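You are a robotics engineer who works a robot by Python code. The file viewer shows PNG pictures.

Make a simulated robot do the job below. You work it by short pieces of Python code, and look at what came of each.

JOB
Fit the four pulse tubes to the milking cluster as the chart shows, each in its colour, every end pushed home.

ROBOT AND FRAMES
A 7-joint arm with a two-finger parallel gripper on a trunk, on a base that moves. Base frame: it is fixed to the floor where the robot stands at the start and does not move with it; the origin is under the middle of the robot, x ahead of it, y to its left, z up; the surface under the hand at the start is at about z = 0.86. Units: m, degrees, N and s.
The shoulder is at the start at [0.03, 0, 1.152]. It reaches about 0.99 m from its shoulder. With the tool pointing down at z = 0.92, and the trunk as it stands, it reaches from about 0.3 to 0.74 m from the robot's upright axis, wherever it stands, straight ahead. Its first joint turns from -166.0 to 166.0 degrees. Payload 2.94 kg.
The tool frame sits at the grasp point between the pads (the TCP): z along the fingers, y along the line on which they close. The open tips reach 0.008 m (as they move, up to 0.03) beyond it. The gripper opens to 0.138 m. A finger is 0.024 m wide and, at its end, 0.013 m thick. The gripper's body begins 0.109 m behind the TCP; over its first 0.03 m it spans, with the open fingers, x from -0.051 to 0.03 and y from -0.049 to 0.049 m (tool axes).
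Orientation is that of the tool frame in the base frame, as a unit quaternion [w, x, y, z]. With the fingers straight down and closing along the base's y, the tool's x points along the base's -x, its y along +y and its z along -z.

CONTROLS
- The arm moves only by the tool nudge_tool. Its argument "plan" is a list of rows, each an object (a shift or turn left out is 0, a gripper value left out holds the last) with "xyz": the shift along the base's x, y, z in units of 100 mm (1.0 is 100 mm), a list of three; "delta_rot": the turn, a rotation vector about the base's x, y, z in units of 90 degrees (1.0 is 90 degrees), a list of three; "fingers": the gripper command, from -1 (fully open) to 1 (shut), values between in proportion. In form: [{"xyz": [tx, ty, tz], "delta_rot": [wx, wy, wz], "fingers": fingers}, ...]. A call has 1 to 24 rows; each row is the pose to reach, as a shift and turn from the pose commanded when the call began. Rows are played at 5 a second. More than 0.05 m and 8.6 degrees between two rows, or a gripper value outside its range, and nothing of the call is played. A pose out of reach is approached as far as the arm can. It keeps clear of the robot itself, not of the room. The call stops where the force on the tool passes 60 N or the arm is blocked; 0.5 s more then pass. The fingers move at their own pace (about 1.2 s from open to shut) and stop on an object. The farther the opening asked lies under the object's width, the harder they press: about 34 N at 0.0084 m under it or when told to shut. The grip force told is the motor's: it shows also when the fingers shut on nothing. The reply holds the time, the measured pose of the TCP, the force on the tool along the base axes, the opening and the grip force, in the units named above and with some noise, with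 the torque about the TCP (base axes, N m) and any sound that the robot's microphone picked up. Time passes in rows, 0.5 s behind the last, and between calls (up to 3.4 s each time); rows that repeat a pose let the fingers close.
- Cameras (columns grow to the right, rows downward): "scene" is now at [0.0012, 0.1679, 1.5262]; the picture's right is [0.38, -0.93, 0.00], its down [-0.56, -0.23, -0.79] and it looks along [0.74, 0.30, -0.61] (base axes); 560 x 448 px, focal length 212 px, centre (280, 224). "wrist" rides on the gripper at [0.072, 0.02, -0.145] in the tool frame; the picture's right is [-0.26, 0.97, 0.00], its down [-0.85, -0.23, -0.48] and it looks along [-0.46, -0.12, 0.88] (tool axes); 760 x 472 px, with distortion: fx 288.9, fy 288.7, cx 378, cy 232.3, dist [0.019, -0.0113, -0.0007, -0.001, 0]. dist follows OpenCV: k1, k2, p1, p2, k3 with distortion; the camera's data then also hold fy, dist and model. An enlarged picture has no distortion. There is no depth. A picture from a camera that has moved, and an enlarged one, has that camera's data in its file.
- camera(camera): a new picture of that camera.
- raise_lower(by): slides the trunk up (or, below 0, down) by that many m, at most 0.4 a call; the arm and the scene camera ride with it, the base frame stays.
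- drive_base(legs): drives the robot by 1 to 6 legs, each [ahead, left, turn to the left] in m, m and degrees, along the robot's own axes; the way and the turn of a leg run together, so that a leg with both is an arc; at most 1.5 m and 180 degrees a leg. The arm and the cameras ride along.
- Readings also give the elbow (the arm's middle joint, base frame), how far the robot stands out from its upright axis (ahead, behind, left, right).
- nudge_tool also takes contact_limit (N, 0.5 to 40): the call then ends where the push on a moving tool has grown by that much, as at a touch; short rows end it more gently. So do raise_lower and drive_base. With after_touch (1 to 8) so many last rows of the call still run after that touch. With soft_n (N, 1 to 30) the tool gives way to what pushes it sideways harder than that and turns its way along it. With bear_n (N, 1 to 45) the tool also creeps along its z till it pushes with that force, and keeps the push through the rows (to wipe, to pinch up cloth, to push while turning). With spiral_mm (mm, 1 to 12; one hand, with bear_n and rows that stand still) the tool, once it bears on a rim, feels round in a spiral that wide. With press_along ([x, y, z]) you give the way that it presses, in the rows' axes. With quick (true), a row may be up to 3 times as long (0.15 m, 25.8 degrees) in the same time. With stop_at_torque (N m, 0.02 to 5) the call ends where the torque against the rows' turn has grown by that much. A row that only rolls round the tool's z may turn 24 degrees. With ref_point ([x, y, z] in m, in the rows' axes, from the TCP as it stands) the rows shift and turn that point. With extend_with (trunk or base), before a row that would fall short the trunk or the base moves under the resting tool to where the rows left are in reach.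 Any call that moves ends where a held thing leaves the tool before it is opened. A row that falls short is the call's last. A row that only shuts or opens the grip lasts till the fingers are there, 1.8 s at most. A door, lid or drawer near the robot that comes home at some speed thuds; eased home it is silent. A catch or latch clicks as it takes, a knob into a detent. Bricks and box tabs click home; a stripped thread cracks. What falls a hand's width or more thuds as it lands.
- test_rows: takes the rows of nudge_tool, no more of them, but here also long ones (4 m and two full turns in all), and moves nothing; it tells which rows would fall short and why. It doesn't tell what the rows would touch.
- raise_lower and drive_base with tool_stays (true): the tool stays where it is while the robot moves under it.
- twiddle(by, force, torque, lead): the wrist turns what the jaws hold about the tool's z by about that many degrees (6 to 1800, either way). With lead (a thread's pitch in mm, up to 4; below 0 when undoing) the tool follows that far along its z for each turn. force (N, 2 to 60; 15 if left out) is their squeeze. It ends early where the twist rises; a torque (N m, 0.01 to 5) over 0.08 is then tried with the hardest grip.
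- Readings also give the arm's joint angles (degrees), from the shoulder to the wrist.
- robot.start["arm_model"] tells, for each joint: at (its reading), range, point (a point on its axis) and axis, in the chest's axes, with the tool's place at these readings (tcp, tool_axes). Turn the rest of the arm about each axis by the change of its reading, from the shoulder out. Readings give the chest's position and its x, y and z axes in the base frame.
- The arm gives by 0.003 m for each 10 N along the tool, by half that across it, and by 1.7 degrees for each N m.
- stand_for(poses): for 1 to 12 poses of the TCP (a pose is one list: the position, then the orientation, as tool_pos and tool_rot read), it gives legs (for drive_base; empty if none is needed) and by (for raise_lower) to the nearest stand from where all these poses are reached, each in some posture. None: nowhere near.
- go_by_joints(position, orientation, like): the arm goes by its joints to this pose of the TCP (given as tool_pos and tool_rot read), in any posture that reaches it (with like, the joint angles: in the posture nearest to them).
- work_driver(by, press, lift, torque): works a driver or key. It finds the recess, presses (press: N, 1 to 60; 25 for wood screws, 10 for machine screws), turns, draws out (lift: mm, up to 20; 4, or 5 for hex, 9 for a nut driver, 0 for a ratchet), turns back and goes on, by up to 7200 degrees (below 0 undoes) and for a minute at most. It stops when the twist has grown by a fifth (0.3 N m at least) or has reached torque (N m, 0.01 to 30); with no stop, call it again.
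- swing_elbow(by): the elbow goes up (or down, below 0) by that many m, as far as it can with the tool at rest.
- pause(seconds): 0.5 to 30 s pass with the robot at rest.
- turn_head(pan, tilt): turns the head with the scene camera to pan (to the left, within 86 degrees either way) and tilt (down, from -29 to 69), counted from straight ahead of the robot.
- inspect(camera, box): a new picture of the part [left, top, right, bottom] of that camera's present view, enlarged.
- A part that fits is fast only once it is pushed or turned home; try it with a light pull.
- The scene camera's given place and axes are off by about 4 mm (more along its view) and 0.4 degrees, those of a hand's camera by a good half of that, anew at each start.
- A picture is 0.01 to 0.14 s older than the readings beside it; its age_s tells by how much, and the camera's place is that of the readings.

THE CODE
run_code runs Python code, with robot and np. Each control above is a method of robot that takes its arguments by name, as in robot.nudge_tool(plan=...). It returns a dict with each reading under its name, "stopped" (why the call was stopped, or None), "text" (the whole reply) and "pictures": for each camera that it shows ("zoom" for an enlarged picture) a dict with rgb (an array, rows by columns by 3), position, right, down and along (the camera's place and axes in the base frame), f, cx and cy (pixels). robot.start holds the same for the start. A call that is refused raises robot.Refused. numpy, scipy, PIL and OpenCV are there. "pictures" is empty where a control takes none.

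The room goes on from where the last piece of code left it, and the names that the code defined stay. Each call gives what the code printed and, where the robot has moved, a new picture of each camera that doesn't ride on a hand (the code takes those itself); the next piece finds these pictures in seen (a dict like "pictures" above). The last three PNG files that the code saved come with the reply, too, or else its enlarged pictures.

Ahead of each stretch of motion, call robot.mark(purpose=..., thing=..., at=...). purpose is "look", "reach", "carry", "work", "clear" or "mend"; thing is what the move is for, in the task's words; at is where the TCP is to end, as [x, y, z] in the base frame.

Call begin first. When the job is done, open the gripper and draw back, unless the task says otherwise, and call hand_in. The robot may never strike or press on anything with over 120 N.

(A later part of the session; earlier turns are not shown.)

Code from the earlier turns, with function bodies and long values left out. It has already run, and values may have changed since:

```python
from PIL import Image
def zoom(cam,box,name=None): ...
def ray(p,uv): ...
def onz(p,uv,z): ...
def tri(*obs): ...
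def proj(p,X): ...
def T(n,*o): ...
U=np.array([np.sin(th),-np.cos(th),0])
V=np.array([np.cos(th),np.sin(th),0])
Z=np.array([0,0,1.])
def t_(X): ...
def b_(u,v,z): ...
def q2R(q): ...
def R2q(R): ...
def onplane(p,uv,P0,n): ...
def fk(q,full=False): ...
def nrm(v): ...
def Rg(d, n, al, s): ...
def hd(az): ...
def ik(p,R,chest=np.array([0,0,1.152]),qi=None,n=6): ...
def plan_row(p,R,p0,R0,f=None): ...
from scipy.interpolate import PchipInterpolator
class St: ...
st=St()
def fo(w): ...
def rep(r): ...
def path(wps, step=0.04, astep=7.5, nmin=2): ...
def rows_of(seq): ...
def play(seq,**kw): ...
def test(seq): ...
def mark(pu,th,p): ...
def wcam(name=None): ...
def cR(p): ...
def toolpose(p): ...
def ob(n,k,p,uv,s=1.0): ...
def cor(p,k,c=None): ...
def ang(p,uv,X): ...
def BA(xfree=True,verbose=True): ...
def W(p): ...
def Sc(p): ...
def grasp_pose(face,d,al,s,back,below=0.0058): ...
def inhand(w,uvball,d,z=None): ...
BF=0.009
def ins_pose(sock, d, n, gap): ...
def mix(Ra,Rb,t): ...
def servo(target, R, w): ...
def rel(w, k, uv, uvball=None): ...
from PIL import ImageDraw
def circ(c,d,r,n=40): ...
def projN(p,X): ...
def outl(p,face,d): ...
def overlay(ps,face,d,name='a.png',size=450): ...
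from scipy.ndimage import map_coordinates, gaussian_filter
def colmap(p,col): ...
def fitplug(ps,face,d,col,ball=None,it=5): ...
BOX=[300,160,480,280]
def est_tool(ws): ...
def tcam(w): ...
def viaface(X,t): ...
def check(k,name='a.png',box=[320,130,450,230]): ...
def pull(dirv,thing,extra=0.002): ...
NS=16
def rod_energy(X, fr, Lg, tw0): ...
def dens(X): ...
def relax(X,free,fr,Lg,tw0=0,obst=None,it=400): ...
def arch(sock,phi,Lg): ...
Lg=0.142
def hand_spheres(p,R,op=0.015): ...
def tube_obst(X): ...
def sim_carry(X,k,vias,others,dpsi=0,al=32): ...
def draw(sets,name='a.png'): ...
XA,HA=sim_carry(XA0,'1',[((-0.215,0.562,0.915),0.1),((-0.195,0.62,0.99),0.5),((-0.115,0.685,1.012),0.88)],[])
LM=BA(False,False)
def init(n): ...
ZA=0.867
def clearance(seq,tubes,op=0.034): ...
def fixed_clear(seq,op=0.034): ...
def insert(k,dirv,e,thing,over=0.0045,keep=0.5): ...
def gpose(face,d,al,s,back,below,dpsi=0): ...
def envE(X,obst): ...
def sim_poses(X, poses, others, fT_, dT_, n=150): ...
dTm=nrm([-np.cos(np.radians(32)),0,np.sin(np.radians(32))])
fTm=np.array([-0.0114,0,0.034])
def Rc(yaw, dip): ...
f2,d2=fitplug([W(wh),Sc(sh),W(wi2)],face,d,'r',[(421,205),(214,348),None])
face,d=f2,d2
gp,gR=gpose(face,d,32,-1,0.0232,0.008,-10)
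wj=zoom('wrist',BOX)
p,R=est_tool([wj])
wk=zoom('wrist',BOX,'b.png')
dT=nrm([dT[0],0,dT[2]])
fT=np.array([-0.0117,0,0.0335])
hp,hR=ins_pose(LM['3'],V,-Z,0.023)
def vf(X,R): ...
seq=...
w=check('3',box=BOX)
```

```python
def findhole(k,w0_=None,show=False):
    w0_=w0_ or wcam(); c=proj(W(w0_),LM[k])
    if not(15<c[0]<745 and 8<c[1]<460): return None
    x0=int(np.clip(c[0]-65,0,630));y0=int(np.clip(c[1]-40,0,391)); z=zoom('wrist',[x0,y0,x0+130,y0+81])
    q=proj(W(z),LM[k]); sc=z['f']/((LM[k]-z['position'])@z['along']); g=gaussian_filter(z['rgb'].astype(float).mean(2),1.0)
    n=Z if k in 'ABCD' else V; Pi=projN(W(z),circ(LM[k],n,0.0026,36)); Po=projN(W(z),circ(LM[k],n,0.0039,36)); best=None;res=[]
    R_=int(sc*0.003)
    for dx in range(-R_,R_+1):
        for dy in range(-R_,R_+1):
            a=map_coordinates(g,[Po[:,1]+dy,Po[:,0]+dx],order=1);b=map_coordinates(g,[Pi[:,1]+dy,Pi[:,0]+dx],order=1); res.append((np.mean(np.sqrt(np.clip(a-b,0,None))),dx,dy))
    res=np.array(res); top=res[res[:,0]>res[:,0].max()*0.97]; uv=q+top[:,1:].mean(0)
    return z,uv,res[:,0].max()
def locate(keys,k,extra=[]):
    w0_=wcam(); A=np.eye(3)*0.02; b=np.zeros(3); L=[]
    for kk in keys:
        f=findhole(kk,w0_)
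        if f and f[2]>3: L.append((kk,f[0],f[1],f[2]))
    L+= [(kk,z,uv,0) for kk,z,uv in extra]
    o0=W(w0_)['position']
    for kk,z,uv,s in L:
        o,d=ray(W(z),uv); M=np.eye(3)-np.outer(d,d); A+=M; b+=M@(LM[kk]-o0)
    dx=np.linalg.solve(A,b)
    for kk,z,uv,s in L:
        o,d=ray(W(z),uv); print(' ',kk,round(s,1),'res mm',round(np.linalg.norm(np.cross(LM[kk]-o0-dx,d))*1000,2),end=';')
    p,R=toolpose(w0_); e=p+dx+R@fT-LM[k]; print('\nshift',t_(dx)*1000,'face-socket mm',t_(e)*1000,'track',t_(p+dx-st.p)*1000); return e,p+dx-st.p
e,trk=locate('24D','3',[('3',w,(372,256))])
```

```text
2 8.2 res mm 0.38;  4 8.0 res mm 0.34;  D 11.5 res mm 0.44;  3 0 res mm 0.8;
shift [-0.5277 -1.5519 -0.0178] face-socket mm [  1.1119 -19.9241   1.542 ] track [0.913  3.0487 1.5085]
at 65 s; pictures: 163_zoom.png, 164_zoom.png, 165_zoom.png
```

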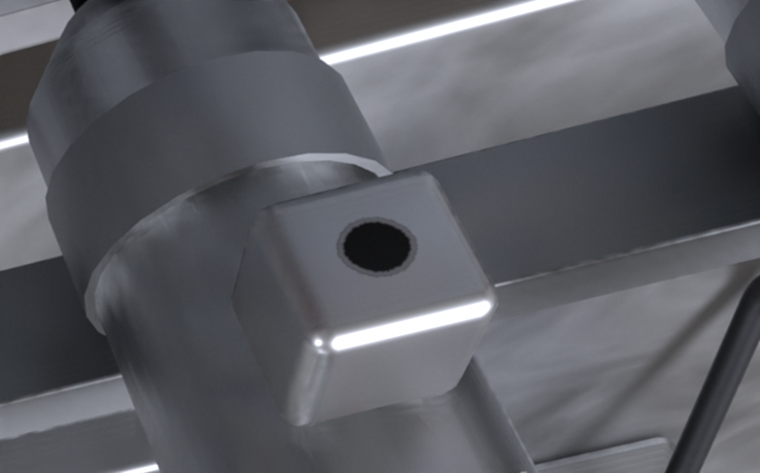

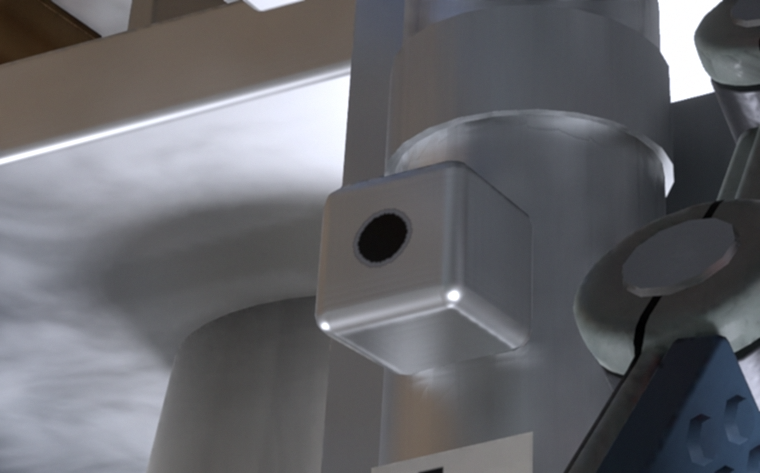

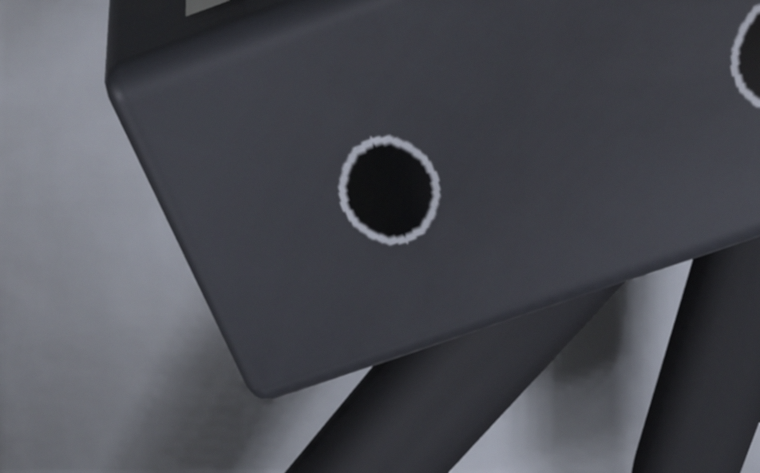

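```python
def insert(k,dirv,e,trk,thing,over=0.006,keep=0.5):
    ee=e-(1-keep)*trk; gap=-(e-trk)@dirv; c=-(ee-(ee@dirv)*dirv); print('corr mm',t_(c)*1000,'gap',gap)
    free=max(min(gap,-e@dirv)-0.014,0.002); n1=max(2,int(np.ceil(free/0.0035)))
    ss=list(np.linspace(0,free,n1+1)[1:])+list(np.linspace(free,gap+over,10)[1:])
    seq=[(st.p+c*min(1,s/free*1.3)+s*dirv,st.R,1.0) for s in ss]
    mark('work',thing,seq[-1][0]); return play(seq,contact_limit=18)
r=insert('3',V,e,trk,'red pulse tube (3-B), push home in cup 3',keep=0.6)
w=check('3',box=BOX)
```

```text
corr mm [-0.7467  0.     -0.9387] gap 0.022972765319097286
t 67.3 stop None | tcp(uvz) [0.1168 0.7248 1.0322] err mm [ 0.1 -6.4  1.9] deg [-0.49 -0.01 -0.44] | F [  0.4 -11.3   3. ] open 0.015 grip 34.3 q [-6.5, 38.6, 12.5, 83.3, -4.7, 27.5, -7.2] chest 1.1528
   > joints allow a turn about the tool's z of: [220.0, -200.0]
   > heard: snap
face-socket mm cam [-0.7918 -1.0466  0.0076] read [-0.4303 -0.5666  0.7199] socket px [346.1045 213.4053]
at 67 s; pictures: scene, a.png
```

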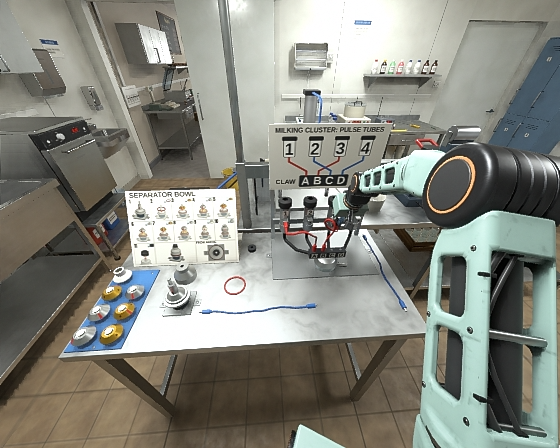

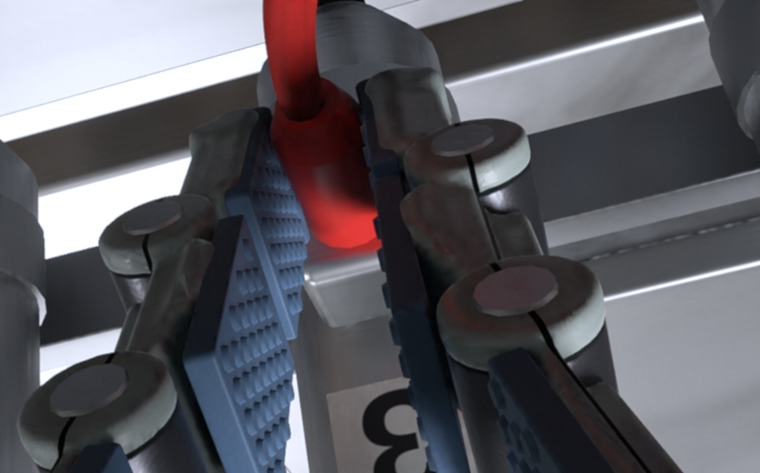

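```python
e,trk=locate('24','3')
F2,mv=pull(V,'red pulse tube (3-B), light pull at cup 3',0.004)
if F2>1.5 and mv<0.002:
    mark('clear','red pulse tube (3-B), cup end',st.p)
    r=play([(st.p+0.002*V,st.R,fo(0.034))])
wm=wcam('b.png')
sm=zoom('scene',[270,185,370,265],'c.png')
sn=zoom('scene',[262,272,332,328],'a.png')
```

```text
2 7.7 res mm 0.08;  4 7.9 res mm 0.09;
shift [0.8162 0.4897 0.3222] face-socket mm [ 0.0244 -0.5569  0.3299] track [ 0.5542 -6.346   1.4991]
t 68.3 stop None | tcp(uvz) [0.1168 0.7245 1.0318] err mm [0.2 2.2 1.5] deg [ 0.37  0.03 -0.38] | F [0.1 3.7 1.6] open 0.015 grip 33.9 q [-6.0, 37.9, 12.8, 84.8, -4.5, 26.0, -7.6] chest 1.151
   > joints allow a turn about the tool's z of: [220.0, -200.0]
pull N 3.7 moved mm 0.4
t 69.1 stop None | tcp(uvz) [0.1157 0.7247 1.0301] err mm [-1.   0.4 -0.2] deg [ 0.11 -0.1  -0.18] | F [0.2 0.2 0.1] open 0.0332 grip 0.0 q [-5.9, 38.1, 13.0, 84.6, -4.5, 26.1, -7.9] chest 1.1511
   > joints allow a turn about the tool's z of: [220.0, -200.0]
at 69 s; pictures: scene, b.png, c.png, a.png
```

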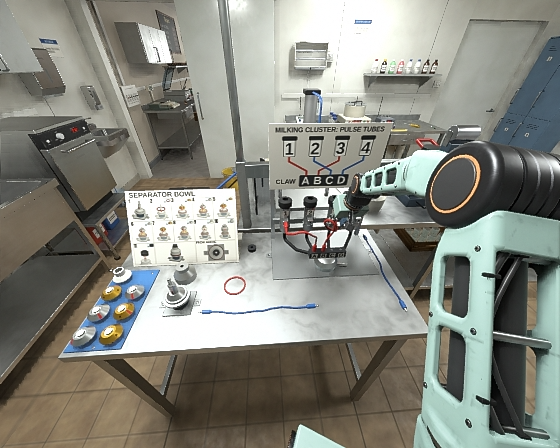

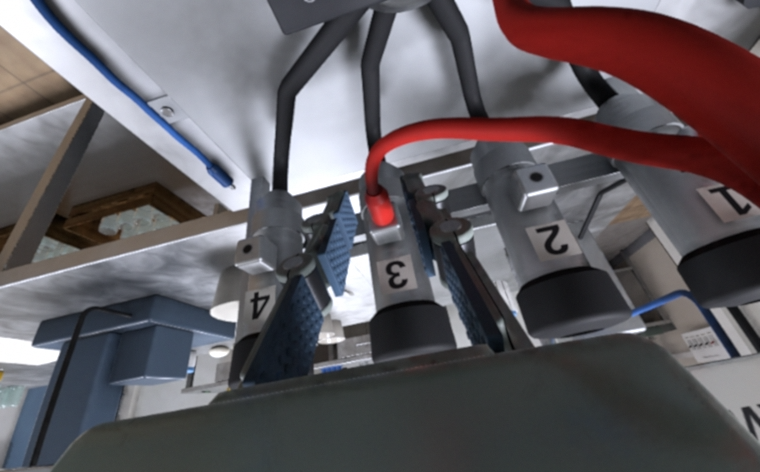

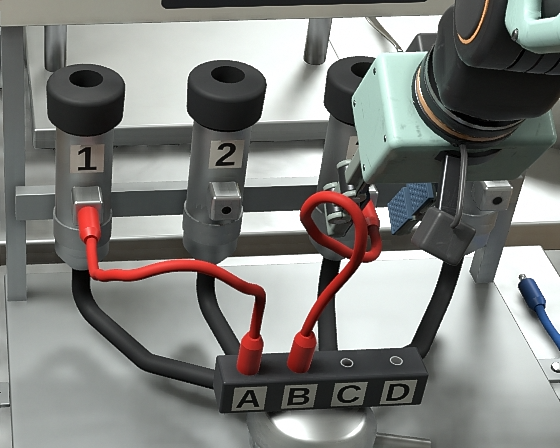

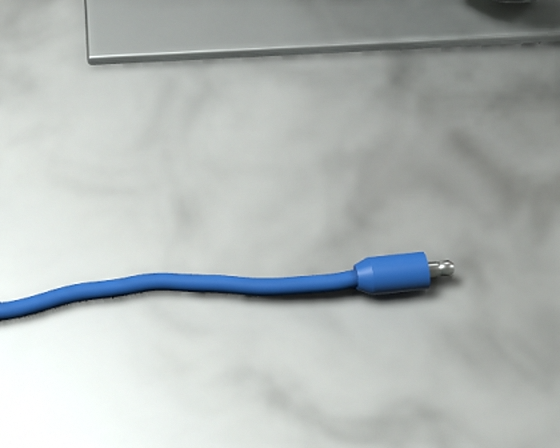

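```python
def poly(Pts):
    Pts=np.array(Pts,float); s=np.r_[0,np.cumsum(np.linalg.norm(np.diff(Pts,axis=0),axis=1))]; print('len',s[-1]); f=PchipInterpolator(s,Pts)
    return f(np.r_[0,np.linspace(0.031,s[-1]-0.031,NS+1),s[-1]])
XB=poly([(0.051,0.642,0.96),(0.051,0.642,0.991),(0.06,0.63,1.03),(0.068,0.62,1.07),(0.055,0.615,1.11),(0.03,0.625,1.115),(0.032,0.65,1.08),(0.07,0.67,1.04),(0.105,0.69,1.012),(0.117,0.722,1.009),(0.117,0.753,1.009)])
im=Image.fromarray(sm['rgb']);dr=ImageDraw.Draw(im);dr.line([tuple(proj(Sc(sm),b_(*P_))) for P_ in XB],fill='lime');dr.line([tuple(proj(Sc(sm),b_(*P_))) for P_ in XA],fill='lime');im.save('b.png')
a=onz(Sc(sn),(447,268.5),ZA);b=onz(Sc(sn),(356,278),ZA); d=nrm(a-b); face=a-BF*d; print(t_(face),t_(d))
gp,gR=grasp_pose(face,d,42,1,0.0207,0.0055)
seq=path([(st.p+b_(0.002,-0.012,0.04),st.R),(b_(0.155,0.63,1.10),mix(st.R,gR,0.15)),(b_(0.10,0.50,1.06),mix(st.R,gR,0.55)),(gp+0.07*Z+0.01*U,mix(st.R,gR,0.95)),(gp+0.025*Z,gR)]); test(seq); clearance(seq,[XA,XB]); fixed_clear(seq)
```

```text
len 0.4006596315276614
[-0.0012  0.4716  0.867 ] [ 0.9984  0.0572 -0.    ]
18 rows: every row is in reach
tube clearance mm [23. 33. 44. 53. 50. 58. 74. 90. 92. 93. 89. 87. 71. 64. 70. 75. 87. 97.]
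fixture clearance mm [ 22.  43.  74. 107. 109. 113. 121. 123. 126. 127. 127. 125. 119. 112.
 106. 103. 102. 103.]
at 69 s; pictures: scene, b.png
```

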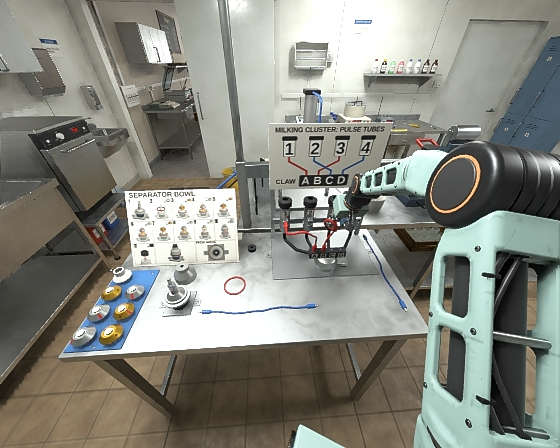

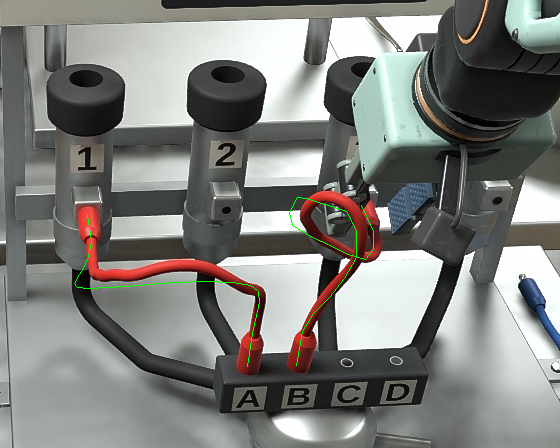

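```python
mark('reach','blue pulse tube (2-C), claw end',gp)
r=play(seq)
wn=zoom('wrist',[300,140,480,260]);wn0=wcam('a.png')
f2,d2=fitplug([W(wn),Sc(sn)],face,d,'b',None,it=8)
overlay([W(wn),Sc(sn)],f2,d2,'c.png',300)
```

```text
t 73.2 stop None | tcp(uvz) [-0.0305  0.4677  0.9164] err mm [ 1.  -2.2  1.3] deg [-0.07 -0.14  0.07] | F [ 0.5 -0.4 -0.5] open 0.0332 grip 0.1 q [-37.5, 44.5, 19.9, 104.7, -55.5, 70.2, -26.2] chest 1.1511
   > joints allow a turn about the tool's z of: [290.0, -150.0]
face [-0.0017  0.4723  0.868 ] d [0.9983 0.0575 0.0104] n [89, 92] rms 0.54 off [ 0.4  0.1  0.4 -0.4 -0.1 -0.4]
at 73 s; pictures: scene, a.png, c.png
```

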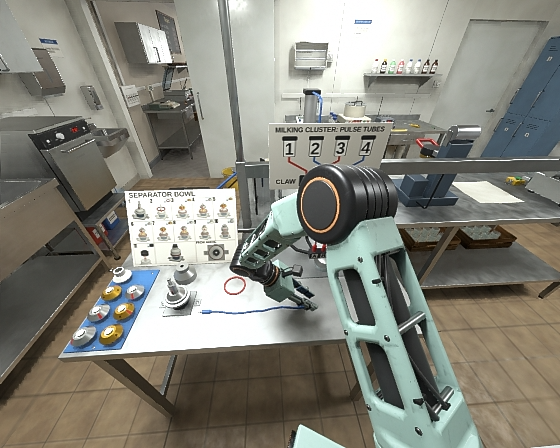

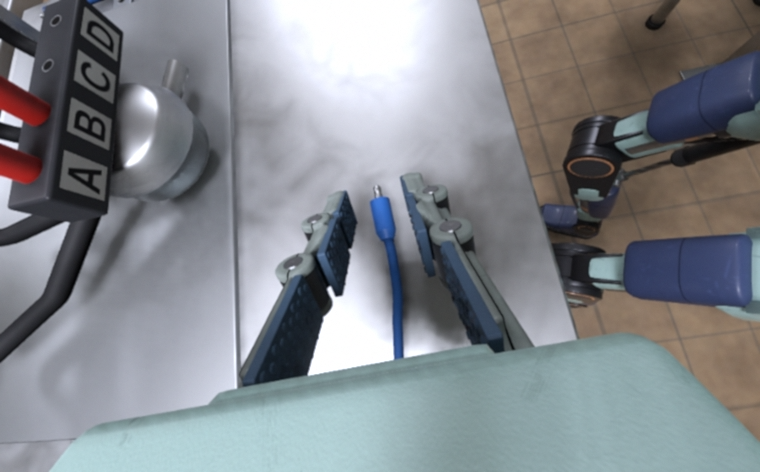

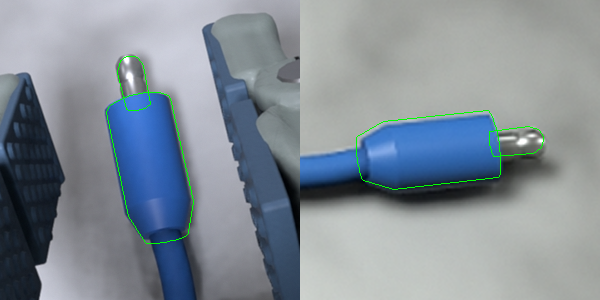

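```python
face=b_(-0.0014,0.4725,ZA); d=nrm([d2[0],d2[1],0])
gp,gR=grasp_pose(face,d,42,1,0.0207,0.0058)
mark('reach','blue pulse tube (2-C), claw end',gp)
r=play(path([(gp,gR)],step=0.006),contact_limit=4)
if not r['stopped']:
    r=play([(st.p,st.R,1.0)])
wo=zoom('wrist',[310,140,470,280])
p,R=est_tool([wo]); fT=R.T@(face-p); dT=R.T@d; print(fT,dT); fT[1]=-0.0001; dT=nrm([dT[0],0,dT[2]])
overlay([tcam(wo)],fT,dT,'c.png')
ballT=fT+BF*dT
hp,hR=ins_pose(LM['C'],-Z,hd(70),0.021)
seq=path([viaface(b_(0.005,0.472,0.905),0.06),viaface(b_(0.06,0.50,0.985),0.55),viaface(b_(0.09,0.585,0.992),0.93),viaface(b_(0.087,0.637,0.988),1),(hp,hR)]); test(seq); clearance(seq,[XA,XB],0.015); fixed_clear(seq,0.015)
```

```text
t 74.8 stop None | tcp(uvz) [-0.0307  0.4692  0.8902] err mm [ 1.  -1.5  0.4] deg [0.05 0.06 0.11] | F [ 0.9 -0.1 -0.3] open 0.0332 grip 0.0 q [-38.2, 47.8, 18.9, 103.9, -56.8, 68.4, -24.2] chest 1.1511
   > joints allow a turn about the tool's z of: [290.0, -150.0]
t 75.5 stop None | tcp(uvz) [-0.0308  0.4691  0.8902] err mm [ 0.9 -1.6  0.4] deg [0.05 0.06 0.11] | F [ 0.6 -0.1 -0.5] open 0.0149 grip 33.5 q [-38.2, 47.7, 18.9, 103.9, -56.8, 68.4, -24.2] chest 1.1511
   > mean force: [0.21, -0.1, 0.17]
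   > joints allow a turn about the tool's z of: [290.0, -150.0]
[ 0.0072 -0.0005  0.0369] [ 0.7434 -0.0007  0.6687]
15 rows: every row is in reach
tube clearance mm [92. 76. 69. 67. 70. 80. 87. 82. 79. 78. 68. 53. 36. 25. 20.]
fixture clearance mm [110. 108. 106. 107. 108. 110. 110. 107. 100.  92.  78.  61.  45.  34.
  25.]
at 76 s; pictures: scene, c.png
```

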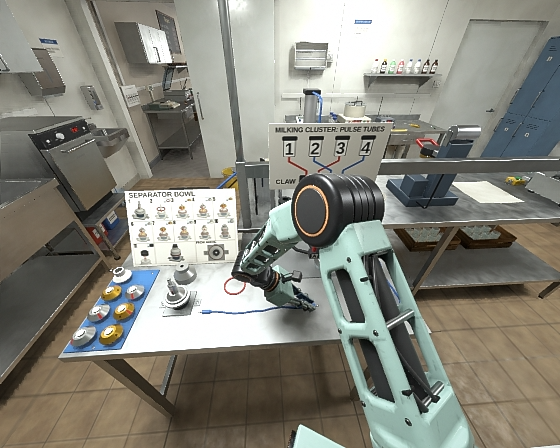

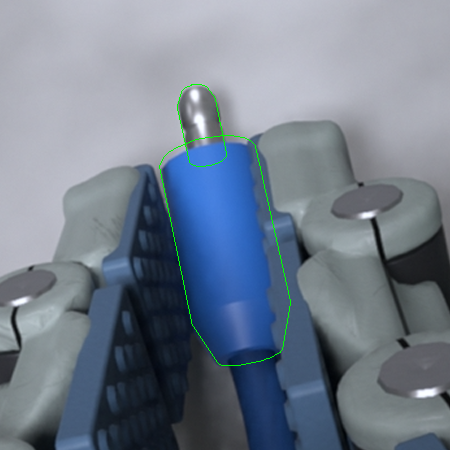

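```python
fT=fT-0.0005*dT; ballT=fT+BF*dT
mark('carry','blue pulse tube (2-C), claw end',hp)
r=play(seq)
e,trk=locate('CD3','C')
w=check('C');wq=wcam('b.png')
sq=zoom('scene',[235,195,395,323],'c.png')
```

```text
t 79.0 stop None | tcp(uvz) [0.1059 0.635  1.0121] err mm [-0.7  0.2  1.4] deg [ 0.18  0.1  -0.03] | F [ 0.7 -1.4 -0.8] open 0.0149 grip 33.8 q [26.8, 57.9, 44.1, 73.5, 13.5, 62.1, -100.7] chest 1.1511
   > joints allow a turn about the tool's z of: [300.0, -110.0]
  C 10.4 res mm 0.2;  D 8.4 res mm 0.18;
shift [-0.5925 -0.8604 -1.876 ] face-socket mm [-0.15    0.2988 22.857 ] track [-0.0854  0.2031  1.2774]
face-socket mm cam [ 0.5146  1.3282 24.4737] read [-0.7214  0.2551 22.9082] socket px [308.9295 107.4063]
at 81 s; pictures: scene, a.png, b.png, c.png
```

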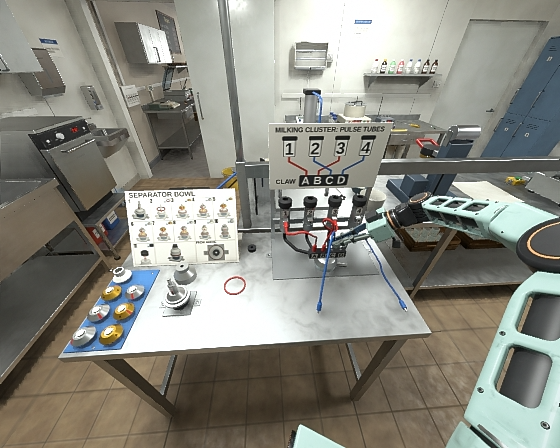

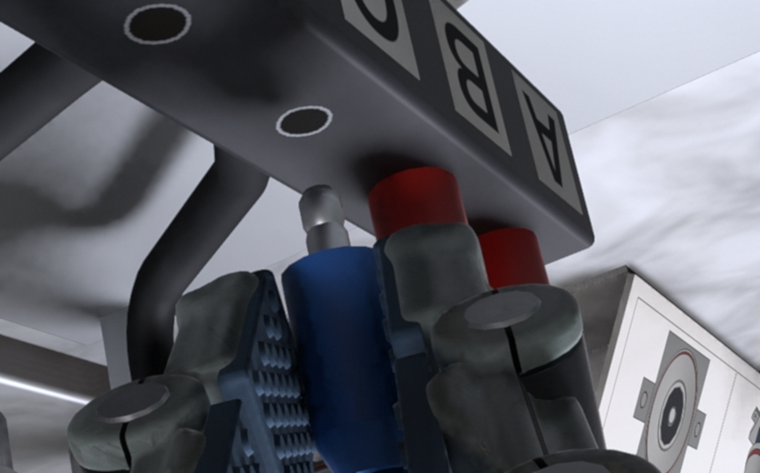

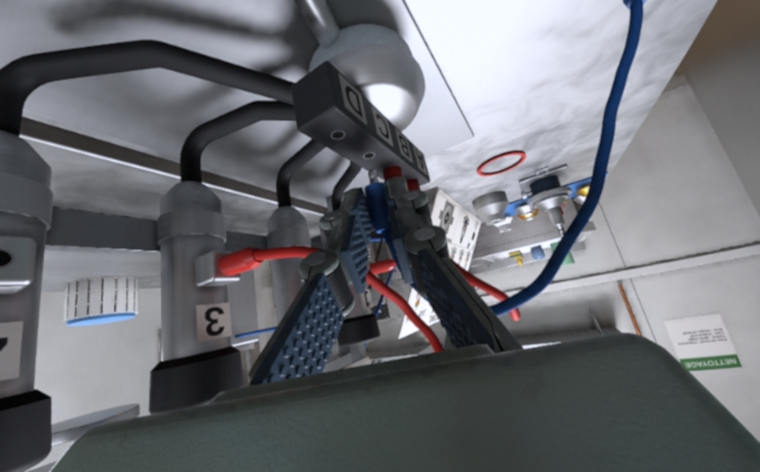

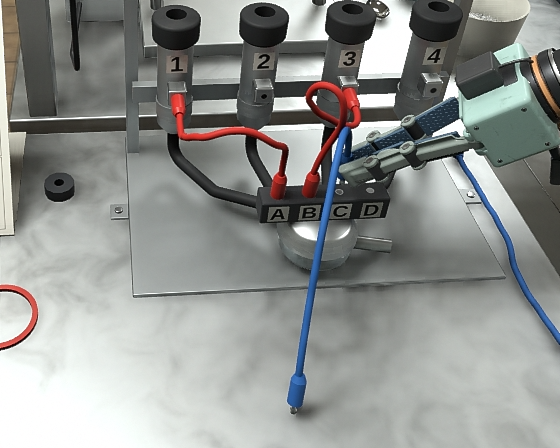

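```python
e2=rel(w,'C',(304,121),(321,206))
r=insert('C',-Z,(e+e2)/2,trk,'blue pulse tube (2-C), push home in C',over=0.0075,keep=0.6)
w=check('C')
f=findhole('D'); rel(f[0],'D',f[1]); Image.fromarray(w['rgb']).save('a.png')
```

```text
face-socket mm [ 0.7514 -0.2487 22.8273]
corr mm [-0.3349  0.0562 -0.    ] gap 0.02156475547028114
t 83.3 stop None | tcp(uvz) [0.1056 0.6347 0.9885] err mm [-0.7 -0.2  6.8] deg [0.48 0.57 0.19] | F [-0.5 -3.  12.6] open 0.0149 grip 34.1 q [26.7, 60.6, 43.7, 73.4, 13.2, 60.5, -102.4] chest 1.1522
   > joints allow a turn about the tool's z of: [300.0, -110.0]
   > heard: snap
face-socket mm cam [-0.0519  0.0892 -0.403 ] read [-1.3614  0.0163 -0.4757] socket px [332.8272 268.6072]
face-socket mm [-34.0425   0.0811  -1.0923]
at 83 s; pictures: scene, a.png
```

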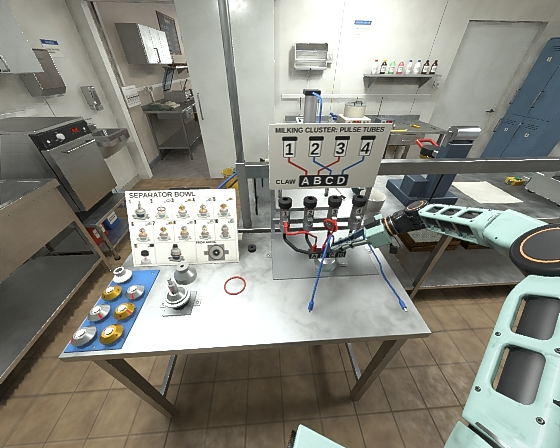

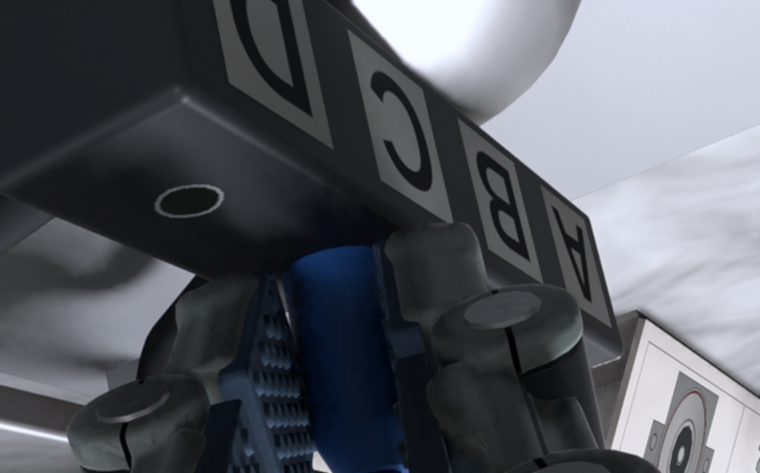

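```python
F2,mv=pull(-Z,'blue pulse tube (2-C), light pull at C',0.0045)
if F2>1.5 and mv<0.002:
    mark('clear','blue pulse tube (2-C), claw end',st.p)
    r=play([(st.p,st.R,fo(0.027))])
wh0=wcam('c.png')
wh=zoom('wrist',[550,0,700,100],'a.png')
sh=zoom('scene',[280,272,350,328],'b.png')
```

```text
t 84.3 stop None | tcp(uvz) [0.1053 0.635  0.9888] err mm [-1.   0.1 -2.9] deg [-0.09 -0.06  0.14] | F [-1.8 -1.6 -5.5] open 0.0149 grip 33.7 q [26.5, 60.0, 43.5, 73.6, 12.9, 60.6, -101.8] chest 1.1511
   > joints allow a turn about the tool's z of: [300.0, -110.0]
pull N 5.5 moved mm 0.3
t 85.3 stop None | tcp(uvz) [0.1054 0.6351 0.989 ] err mm [-0.9  0.2 -2.7] deg [ 0.01 -0.02  0.1 ] | F [ 0.6 -0.5 -0.4] open 0.0275 grip 0.0 q [26.4, 60.0, 43.5, 73.5, 12.8, 60.6, -101.8] chest 1.1514
   > mean force: [-0.63, -0.1, -0.01]
   > joints allow a turn about the tool's z of: [300.0, -110.0]
at 85 s; pictures: scene, c.png, a.png, b.png
```

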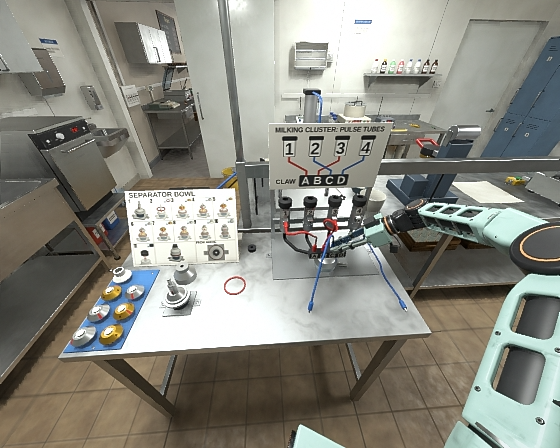

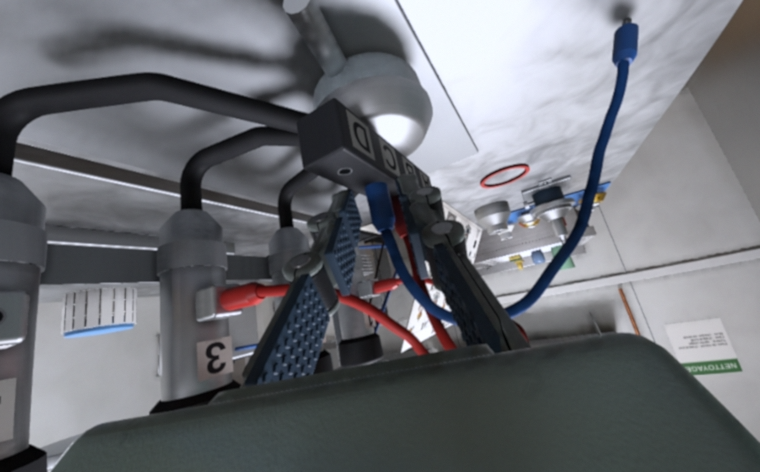

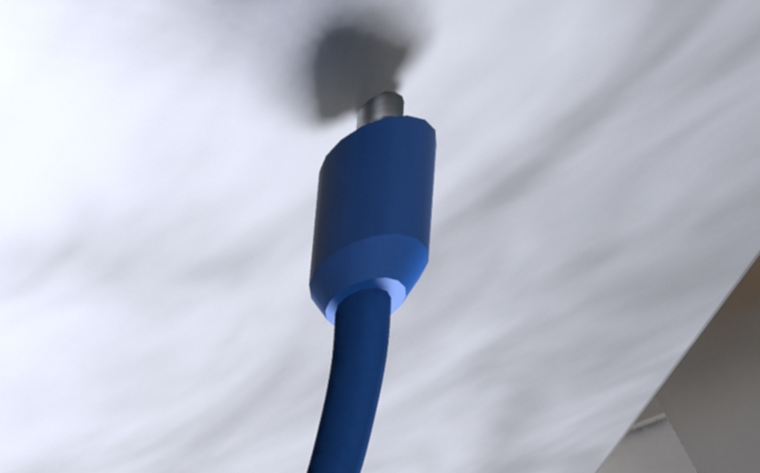

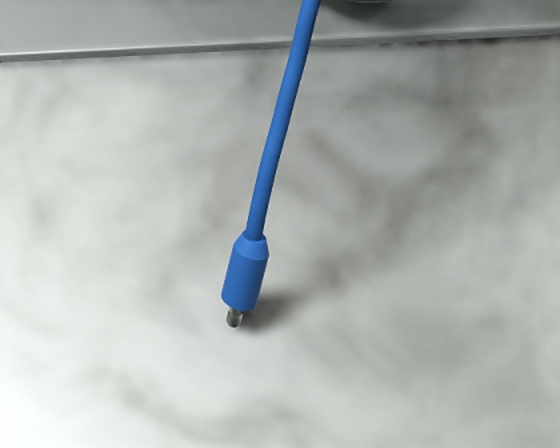

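```python
Bl,e1=tri((W(wh),(381,112)),(Sc(sh),(233.5,319)));Bk,e2=tri((W(wh),(365,305)),(Sc(sh),(254,240)))
d=nrm(Bl-Bk); print(t_(Bl),t_(Bk),e1,e2,t_(d))
face,d=fitplug([W(wh),Sc(sh)],Bl-BF*d,d,'b',[(381,114),(233.5,319)])
overlay([W(wh),Sc(sh)],face,d,'b.png',300)
for dpsi in (0,-15,-30):
    gp,gR=gpose(face,d,32,-1,0.0232,0.008,dpsi); print(dpsi,t_(gR[:,2]),t_(gR[:,1]),ik(gp,gR,n=3), robot.test_rows(plan=[plan_row(gp,gR,st.p,st.R)])['text'])
XC0=arch(t_(LM['C']),60,Lg); X_=XC0.copy(); X_[1:-1]+=np.linspace(0,1,NS+1)[:,None]**2*(t_(face-0.031*d)-X_[-2]); X_[-1]=t_(face); XC0=relax(X_,range(2,NS+1),None,Lg)[0]
sets=[]
for dpsi in (-5,-25):
    R0=gpose(face,d,32,-1,0.02,0.008,dpsi)[1]
    PC=[(XC0[-1],R0),(XC0[-1]+[-0.01,0.005,0.07],Rc(120,50)),((-0.05,0.50,1.08),Rc(62,20)),((-0.04,0.61,1.125),Rc(15,5)),((0.0,0.70,1.07),Rc(0,0)),((0.016,0.722,1.022),Rc(0,0)),(t_(LM['2']),Rc(0,0))]
    XC1,HC1=sim_poses(XC0,PC,[XA,XB],fTm,dTm); sets.append([(XA,'red',4),(XB,'orange',4),(XC1,'blue',4)]+[(H,'gray',1) for H in HC1[::16]+[HC1[-1]]])
draw(sets)
```

```text
[-0.0245  0.4539  0.8615] [-0.0171  0.4686  0.8967] [0.0002, 0.0002] [0.0006, 0.0006] [-0.1896 -0.3778 -0.9063]
face [-0.0229  0.4575  0.8699] d [-0.2056 -0.3938 -0.8959] n [99, 89] rms 0.63 off [-0.2 -0.  -0.1  0.2  0.1  0.1]
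0 [ 0.2427  0.4648 -0.8515] [ 0.8864 -0.4629  0.    ] (array([ -26.,   27.,   20.,  138., -104.,   32.,  -35.]), 0.0) every row is in reach
-15 [ 0.4253  0.3403 -0.8387] [ 0.7489 -0.6526  0.115 ] (array([-59.,  31.,  -9., 128., -66.,  30., -54.]), 0.0) every row is in reach
-30 [ 0.5715  0.1783 -0.801 ] [ 0.5603 -0.7979  0.2221] (array([-58.,  37.,  -6., 116., -48.,  46., -61.]), 0.0) every row is in reach
twist 28.835029998346776
twist 10.831331859018569
at 85 s; pictures: scene, b.png, a.png
```

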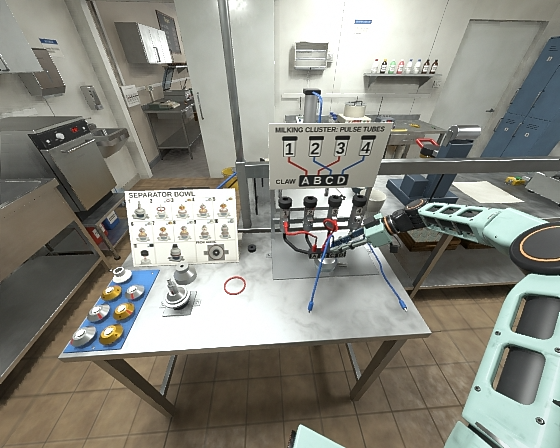

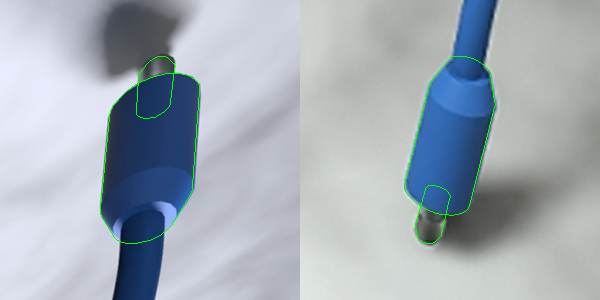

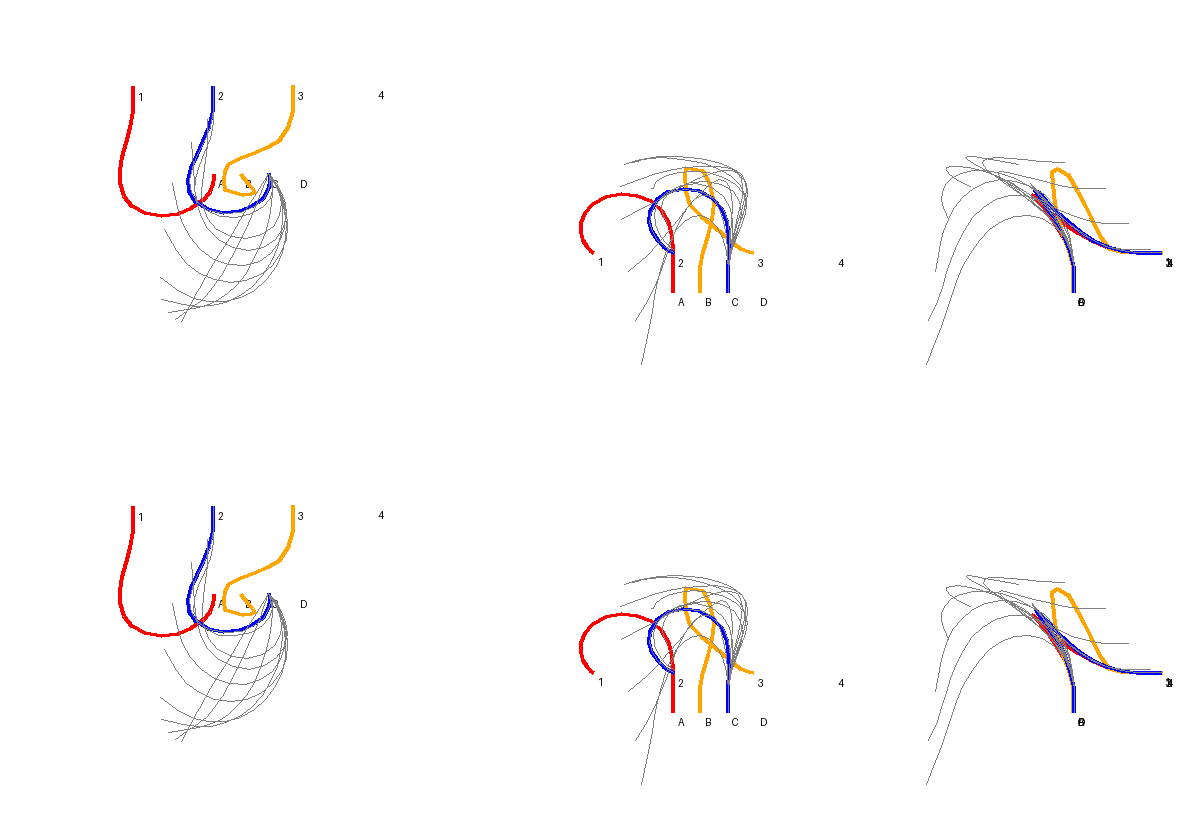

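```python
gp,gR=gpose(face,d,32,-1,0.0232,0.008,-22)
pre=gp-0.04*gR[:,2]
p1=st.p-0.04*st.R[:,2]+0.005*Z
seq=path([(p1,st.R),(b_(0.145,0.54,1.04),mix(st.R,gR,0.2),fo(0.038)),(b_(0.055,0.415,1.01),mix(st.R,gR,0.62)),(gp-0.075*gR[:,2]-0.018*V+0.012*U,mix(st.R,gR,0.95)),(pre,gR)]); test(seq); clearance(seq,[XA,XB,XC0]); fixed_clear(seq)
```

```text
17 rows: every row is in reach
tube clearance mm [16. 34. 43. 61. 77. 86. 86. 82. 76. 68. 57. 45. 40. 48. 54. 40. 31.]
fixture clearance mm [ 22.  42.  51.  70.  89. 110. 126. 142. 155. 162. 162. 159. 161. 167.
 171. 156. 143.]
at 85 s; pictures: scene
```

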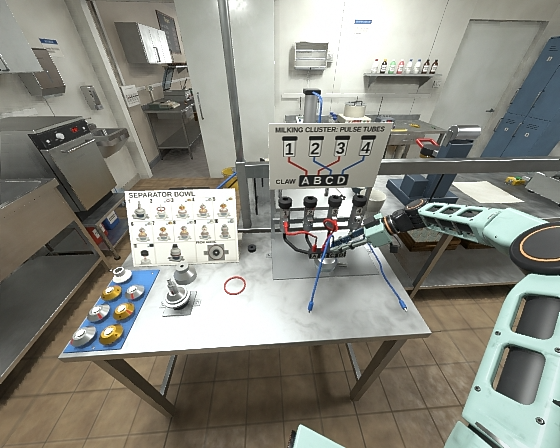

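```python
mark('reach','blue pulse tube (2-C), cup end',gp)
r=play(seq)
wi=zoom('wrist',[290,140,490,280],'a.png')
f2,d2=fitplug([W(wh),Sc(sh),W(wi)],face,d,'b',[(381,114),(233.5,319),None])
overlay([W(wh),Sc(sh),W(wi)],f2,d2,'b.png',size=300)
```

```text
t 89.2 stop None | tcp(uvz) [-0.0507  0.4446  0.936 ] err mm [ 2.1 -0.8 -0.7] deg [-0.13  0.02 -0.01] | F [ 0.1  0.  -0.7] open 0.0388 grip 0.0 q [-25.2, 33.6, 35.2, 122.8, -68.8, 58.9, -50.4] chest 1.1514
   > joints allow a turn about the tool's z of: [230.0, -120.0]
face [-0.0229  0.4578  0.87  ] d [-0.2069 -0.3941 -0.8955] n [99, 89, 82] rms 0.64 off [-0.5 -0.2 -0.2 -0.  -0.1 -0.   0.8  0.5  0.3]
at 89 s; pictures: scene, a.png, b.png
```

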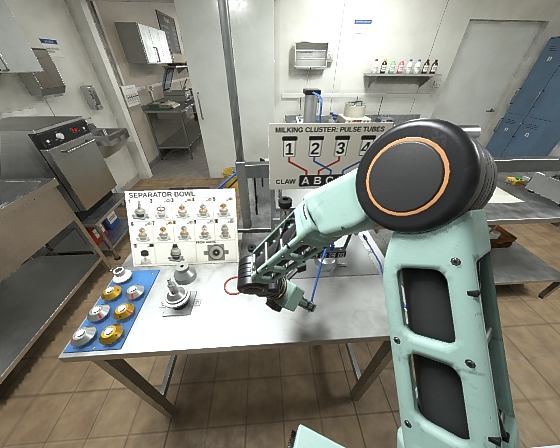

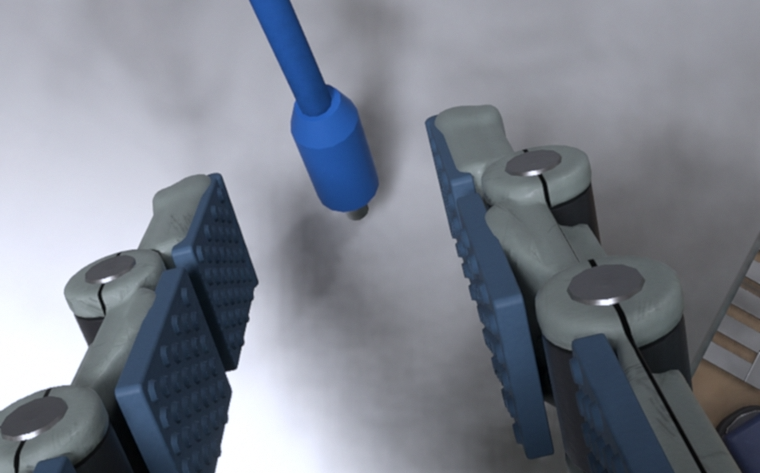

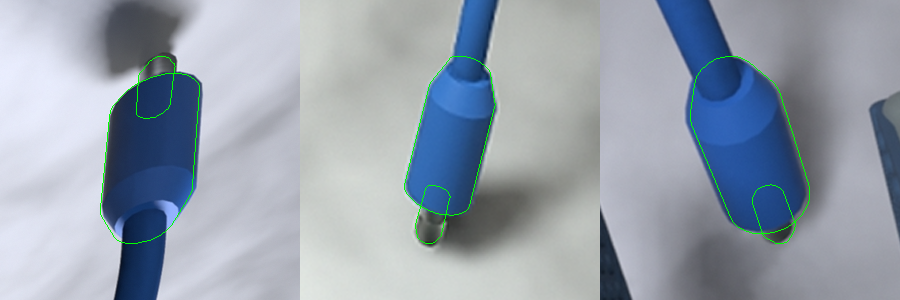

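```python
face,d=f2,d2
gp,gR=gpose(face,d,32,-1,0.0236,0.008,-22); gp=gp-0.0007*U
mark('reach','blue pulse tube (2-C), cup end',gp)
r=play(path([(gp,gR)],step=0.014))
wj=zoom('wrist',BOX)
p,R=est_tool([wj]); fT=R.T@(face-p); dT=R.T@d; print(fT,dT)
r=play([(st.p,st.R,1.0)])
wk=zoom('wrist',BOX)
fT[1]=-0.0001; dT=nrm([dT[0],0,dT[2]])
overlay([tcam(wj),tcam(wk)],fT,dT,'c.png',400)
ballT=fT+BF*dT
hp,hR=ins_pose(LM['2'],V,-Z,0.025)
def seqC(): return path([vf((-0.032,0.46,0.94),Rc(118,50)),vf((-0.055,0.50,1.08),Rc(62,20)),vf((-0.05,0.61,1.128),Rc(15,5)),vf((-0.01,0.70,1.075),Rc(0,0)),vf((0.013,0.722,1.024),Rc(0,0)),(hp,hR)],step=0.042,astep=8.2)
seq=seqC();test(seq); clearance(seq,[XA,XB],0.015); fixed_clear(seq,0.015)
```

```text
t 90.4 stop None | tcp(uvz) [-0.0324  0.4583  0.9048] err mm [1.1 1.7 0.6] deg [-0.14  0.07 -0.01] | F [0.1 0.6 0.7] open 0.0388 grip 0.0 q [-25.0, 37.8, 31.8, 122.5, -74.4, 56.2, -47.6] chest 1.1514
   > joints allow a turn about the tool's z of: [320.0, -120.0]
[-0.0128  0.0006  0.0333] [-0.8469  0.0024  0.5318]
t 91.1 stop None | tcp(uvz) [-0.0326  0.4587  0.9048] err mm [0.9 2.1 0.6] deg [-0.14  0.07 -0.01] | F [ 0.4 -0.1  0. ] open 0.015 grip 33.4 q [-25.0, 37.8, 31.8, 122.5, -74.4, 56.2, -47.6] chest 1.1514
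   > mean force: [0.17, 0.06, -0.02]
   > joints allow a turn about the tool's z of: [320.0, -120.0]
22 rows: every row is in reach
tube clearance mm [115. 108.  98.  95.  89.  86.  88.  88.  82.  75.  70.  63.  56.  49.
  44.  41.  39.  37.  26.  16.   3.  -3.]
fixture clearance mm [126. 125. 126. 130. 136. 145. 152. 158. 164. 169. 173. 175. 177. 176.
 175. 173. 160. 122.  88.  64.  50.  43.]
at 91 s; pictures: scene, c.png
```

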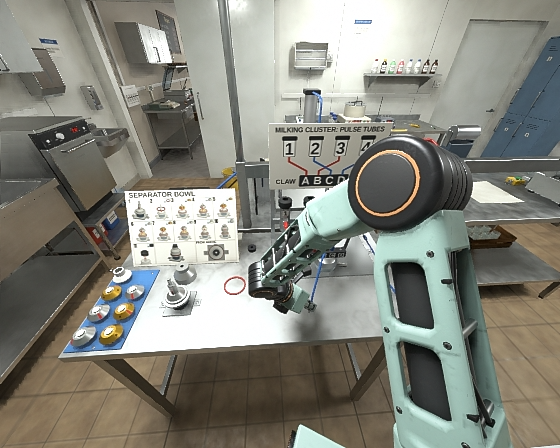

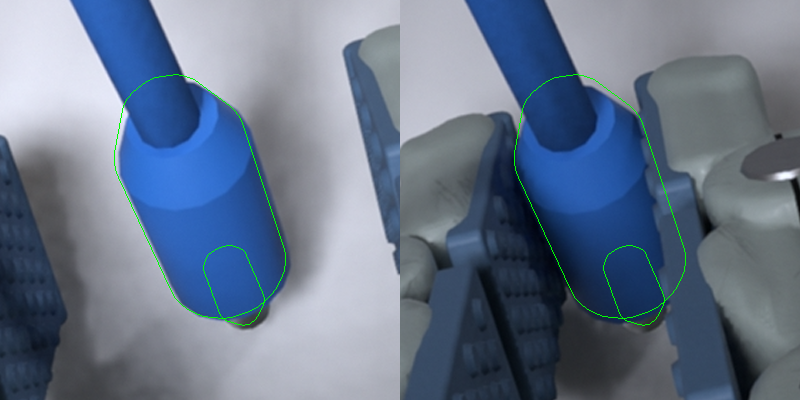

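```python
fT=np.array([-0.0135,-0.0001,0.0329]); ballT=fT+BF*dT
hp,hR=ins_pose(LM['2'],V,-Z,0.025)
seq=seqC()
mark('carry','blue pulse tube (2-C), cup end',hp)
r=play(seq)
e,trk=locate('24D','2')
w=check('2',box=BOX);wl0=wcam('b.png')
overlay([tcam(wk),tcam(w)],fT,dT,'c.png',300)
```

```text
t 96.0 stop None | tcp(uvz) [0.0178 0.6991 1.0287] err mm [ 0.5  0.7 -1.1] deg [-0.1   0.08 -0.04] | F [-1.  -0.1 -0.6] open 0.015 grip 33.7 q [-10.5, 34.1, 19.5, 93.1, -25.2, 23.8, 19.0] chest 1.1509
   > joints allow a turn about the tool's z of: [220.0, -220.0]
  2 4.8 res mm 0.34;  4 7.7 res mm 0.42;  D 8.6 res mm 0.52;
shift [-0.9471 -1.5281 -0.1486] face-socket mm [  0.7879 -24.9887  -1.2888] track [ 0.7216 -0.0359 -1.3532]
face-socket mm cam [  1.735  -23.4607  -1.1402] read [  0.5789 -24.2312  -1.0298] socket px [386.8443 286.4314]
at 96 s; pictures: scene, a.png, b.png, c.png
```

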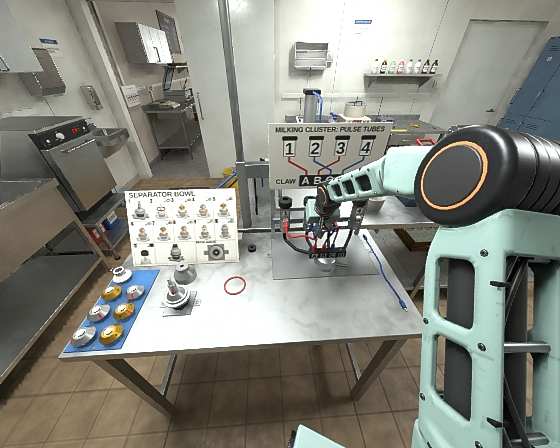

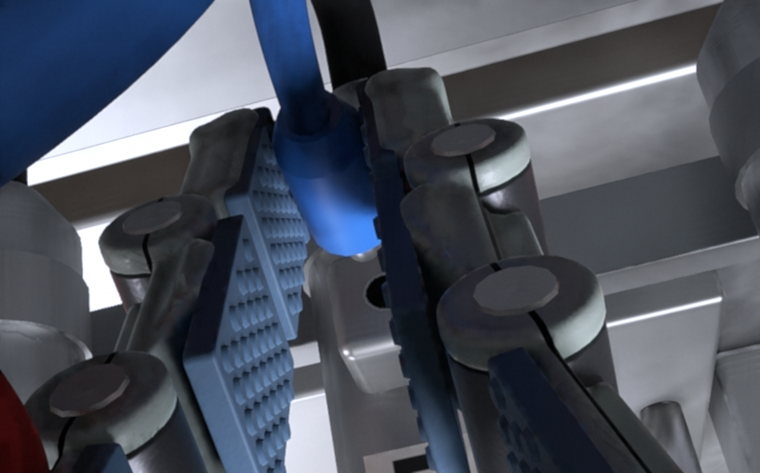

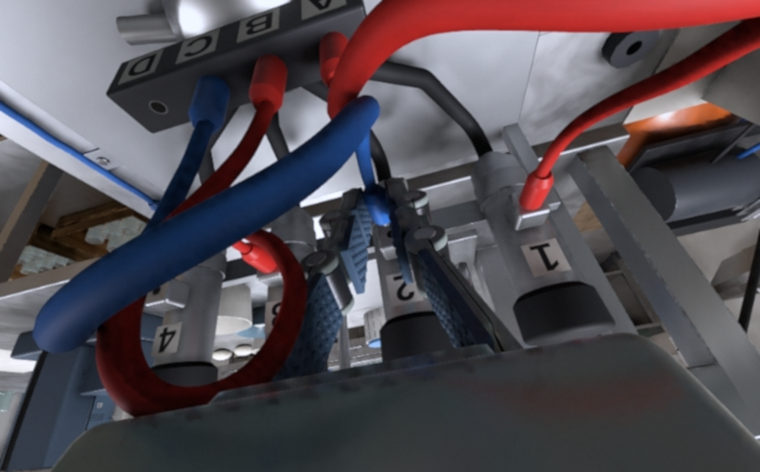

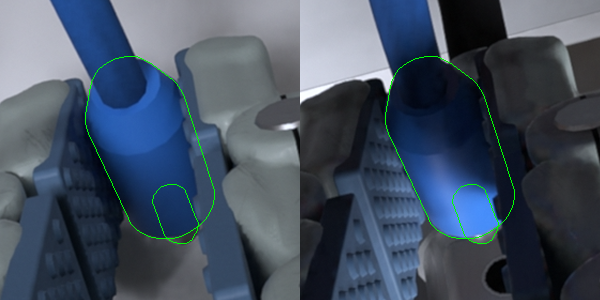

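```python
r=insert('2',V,e,trk,'blue pulse tube (2-C), push home in cup 2',over=0.0065,keep=0.6)
w=check('2',box=BOX)
wl0=wcam('b.png')
```

```text
corr mm [-0.4992 -0.      0.7476] gap 0.02495284622097586
t 99.0 stop None | tcp(uvz) [0.0183 0.7229 1.0317] err mm [ 1.6 -6.9  1.2] deg [-0.5  -0.02 -0.21] | F [  0.8 -11.3   0.9] open 0.015 grip 33.9 q [-11.5, 38.0, 19.8, 85.7, -24.8, 28.1, 17.8] chest 1.1511
   > joints allow a turn about the tool's z of: [210.0, -210.0]
   > heard: snap
face-socket mm cam [ 0.8572 -0.6816  0.984 ] read [ 1.2477 -0.619   1.6403] socket px [356.2611 216.083 ]
at 99 s; pictures: scene, a.png, b.png
```

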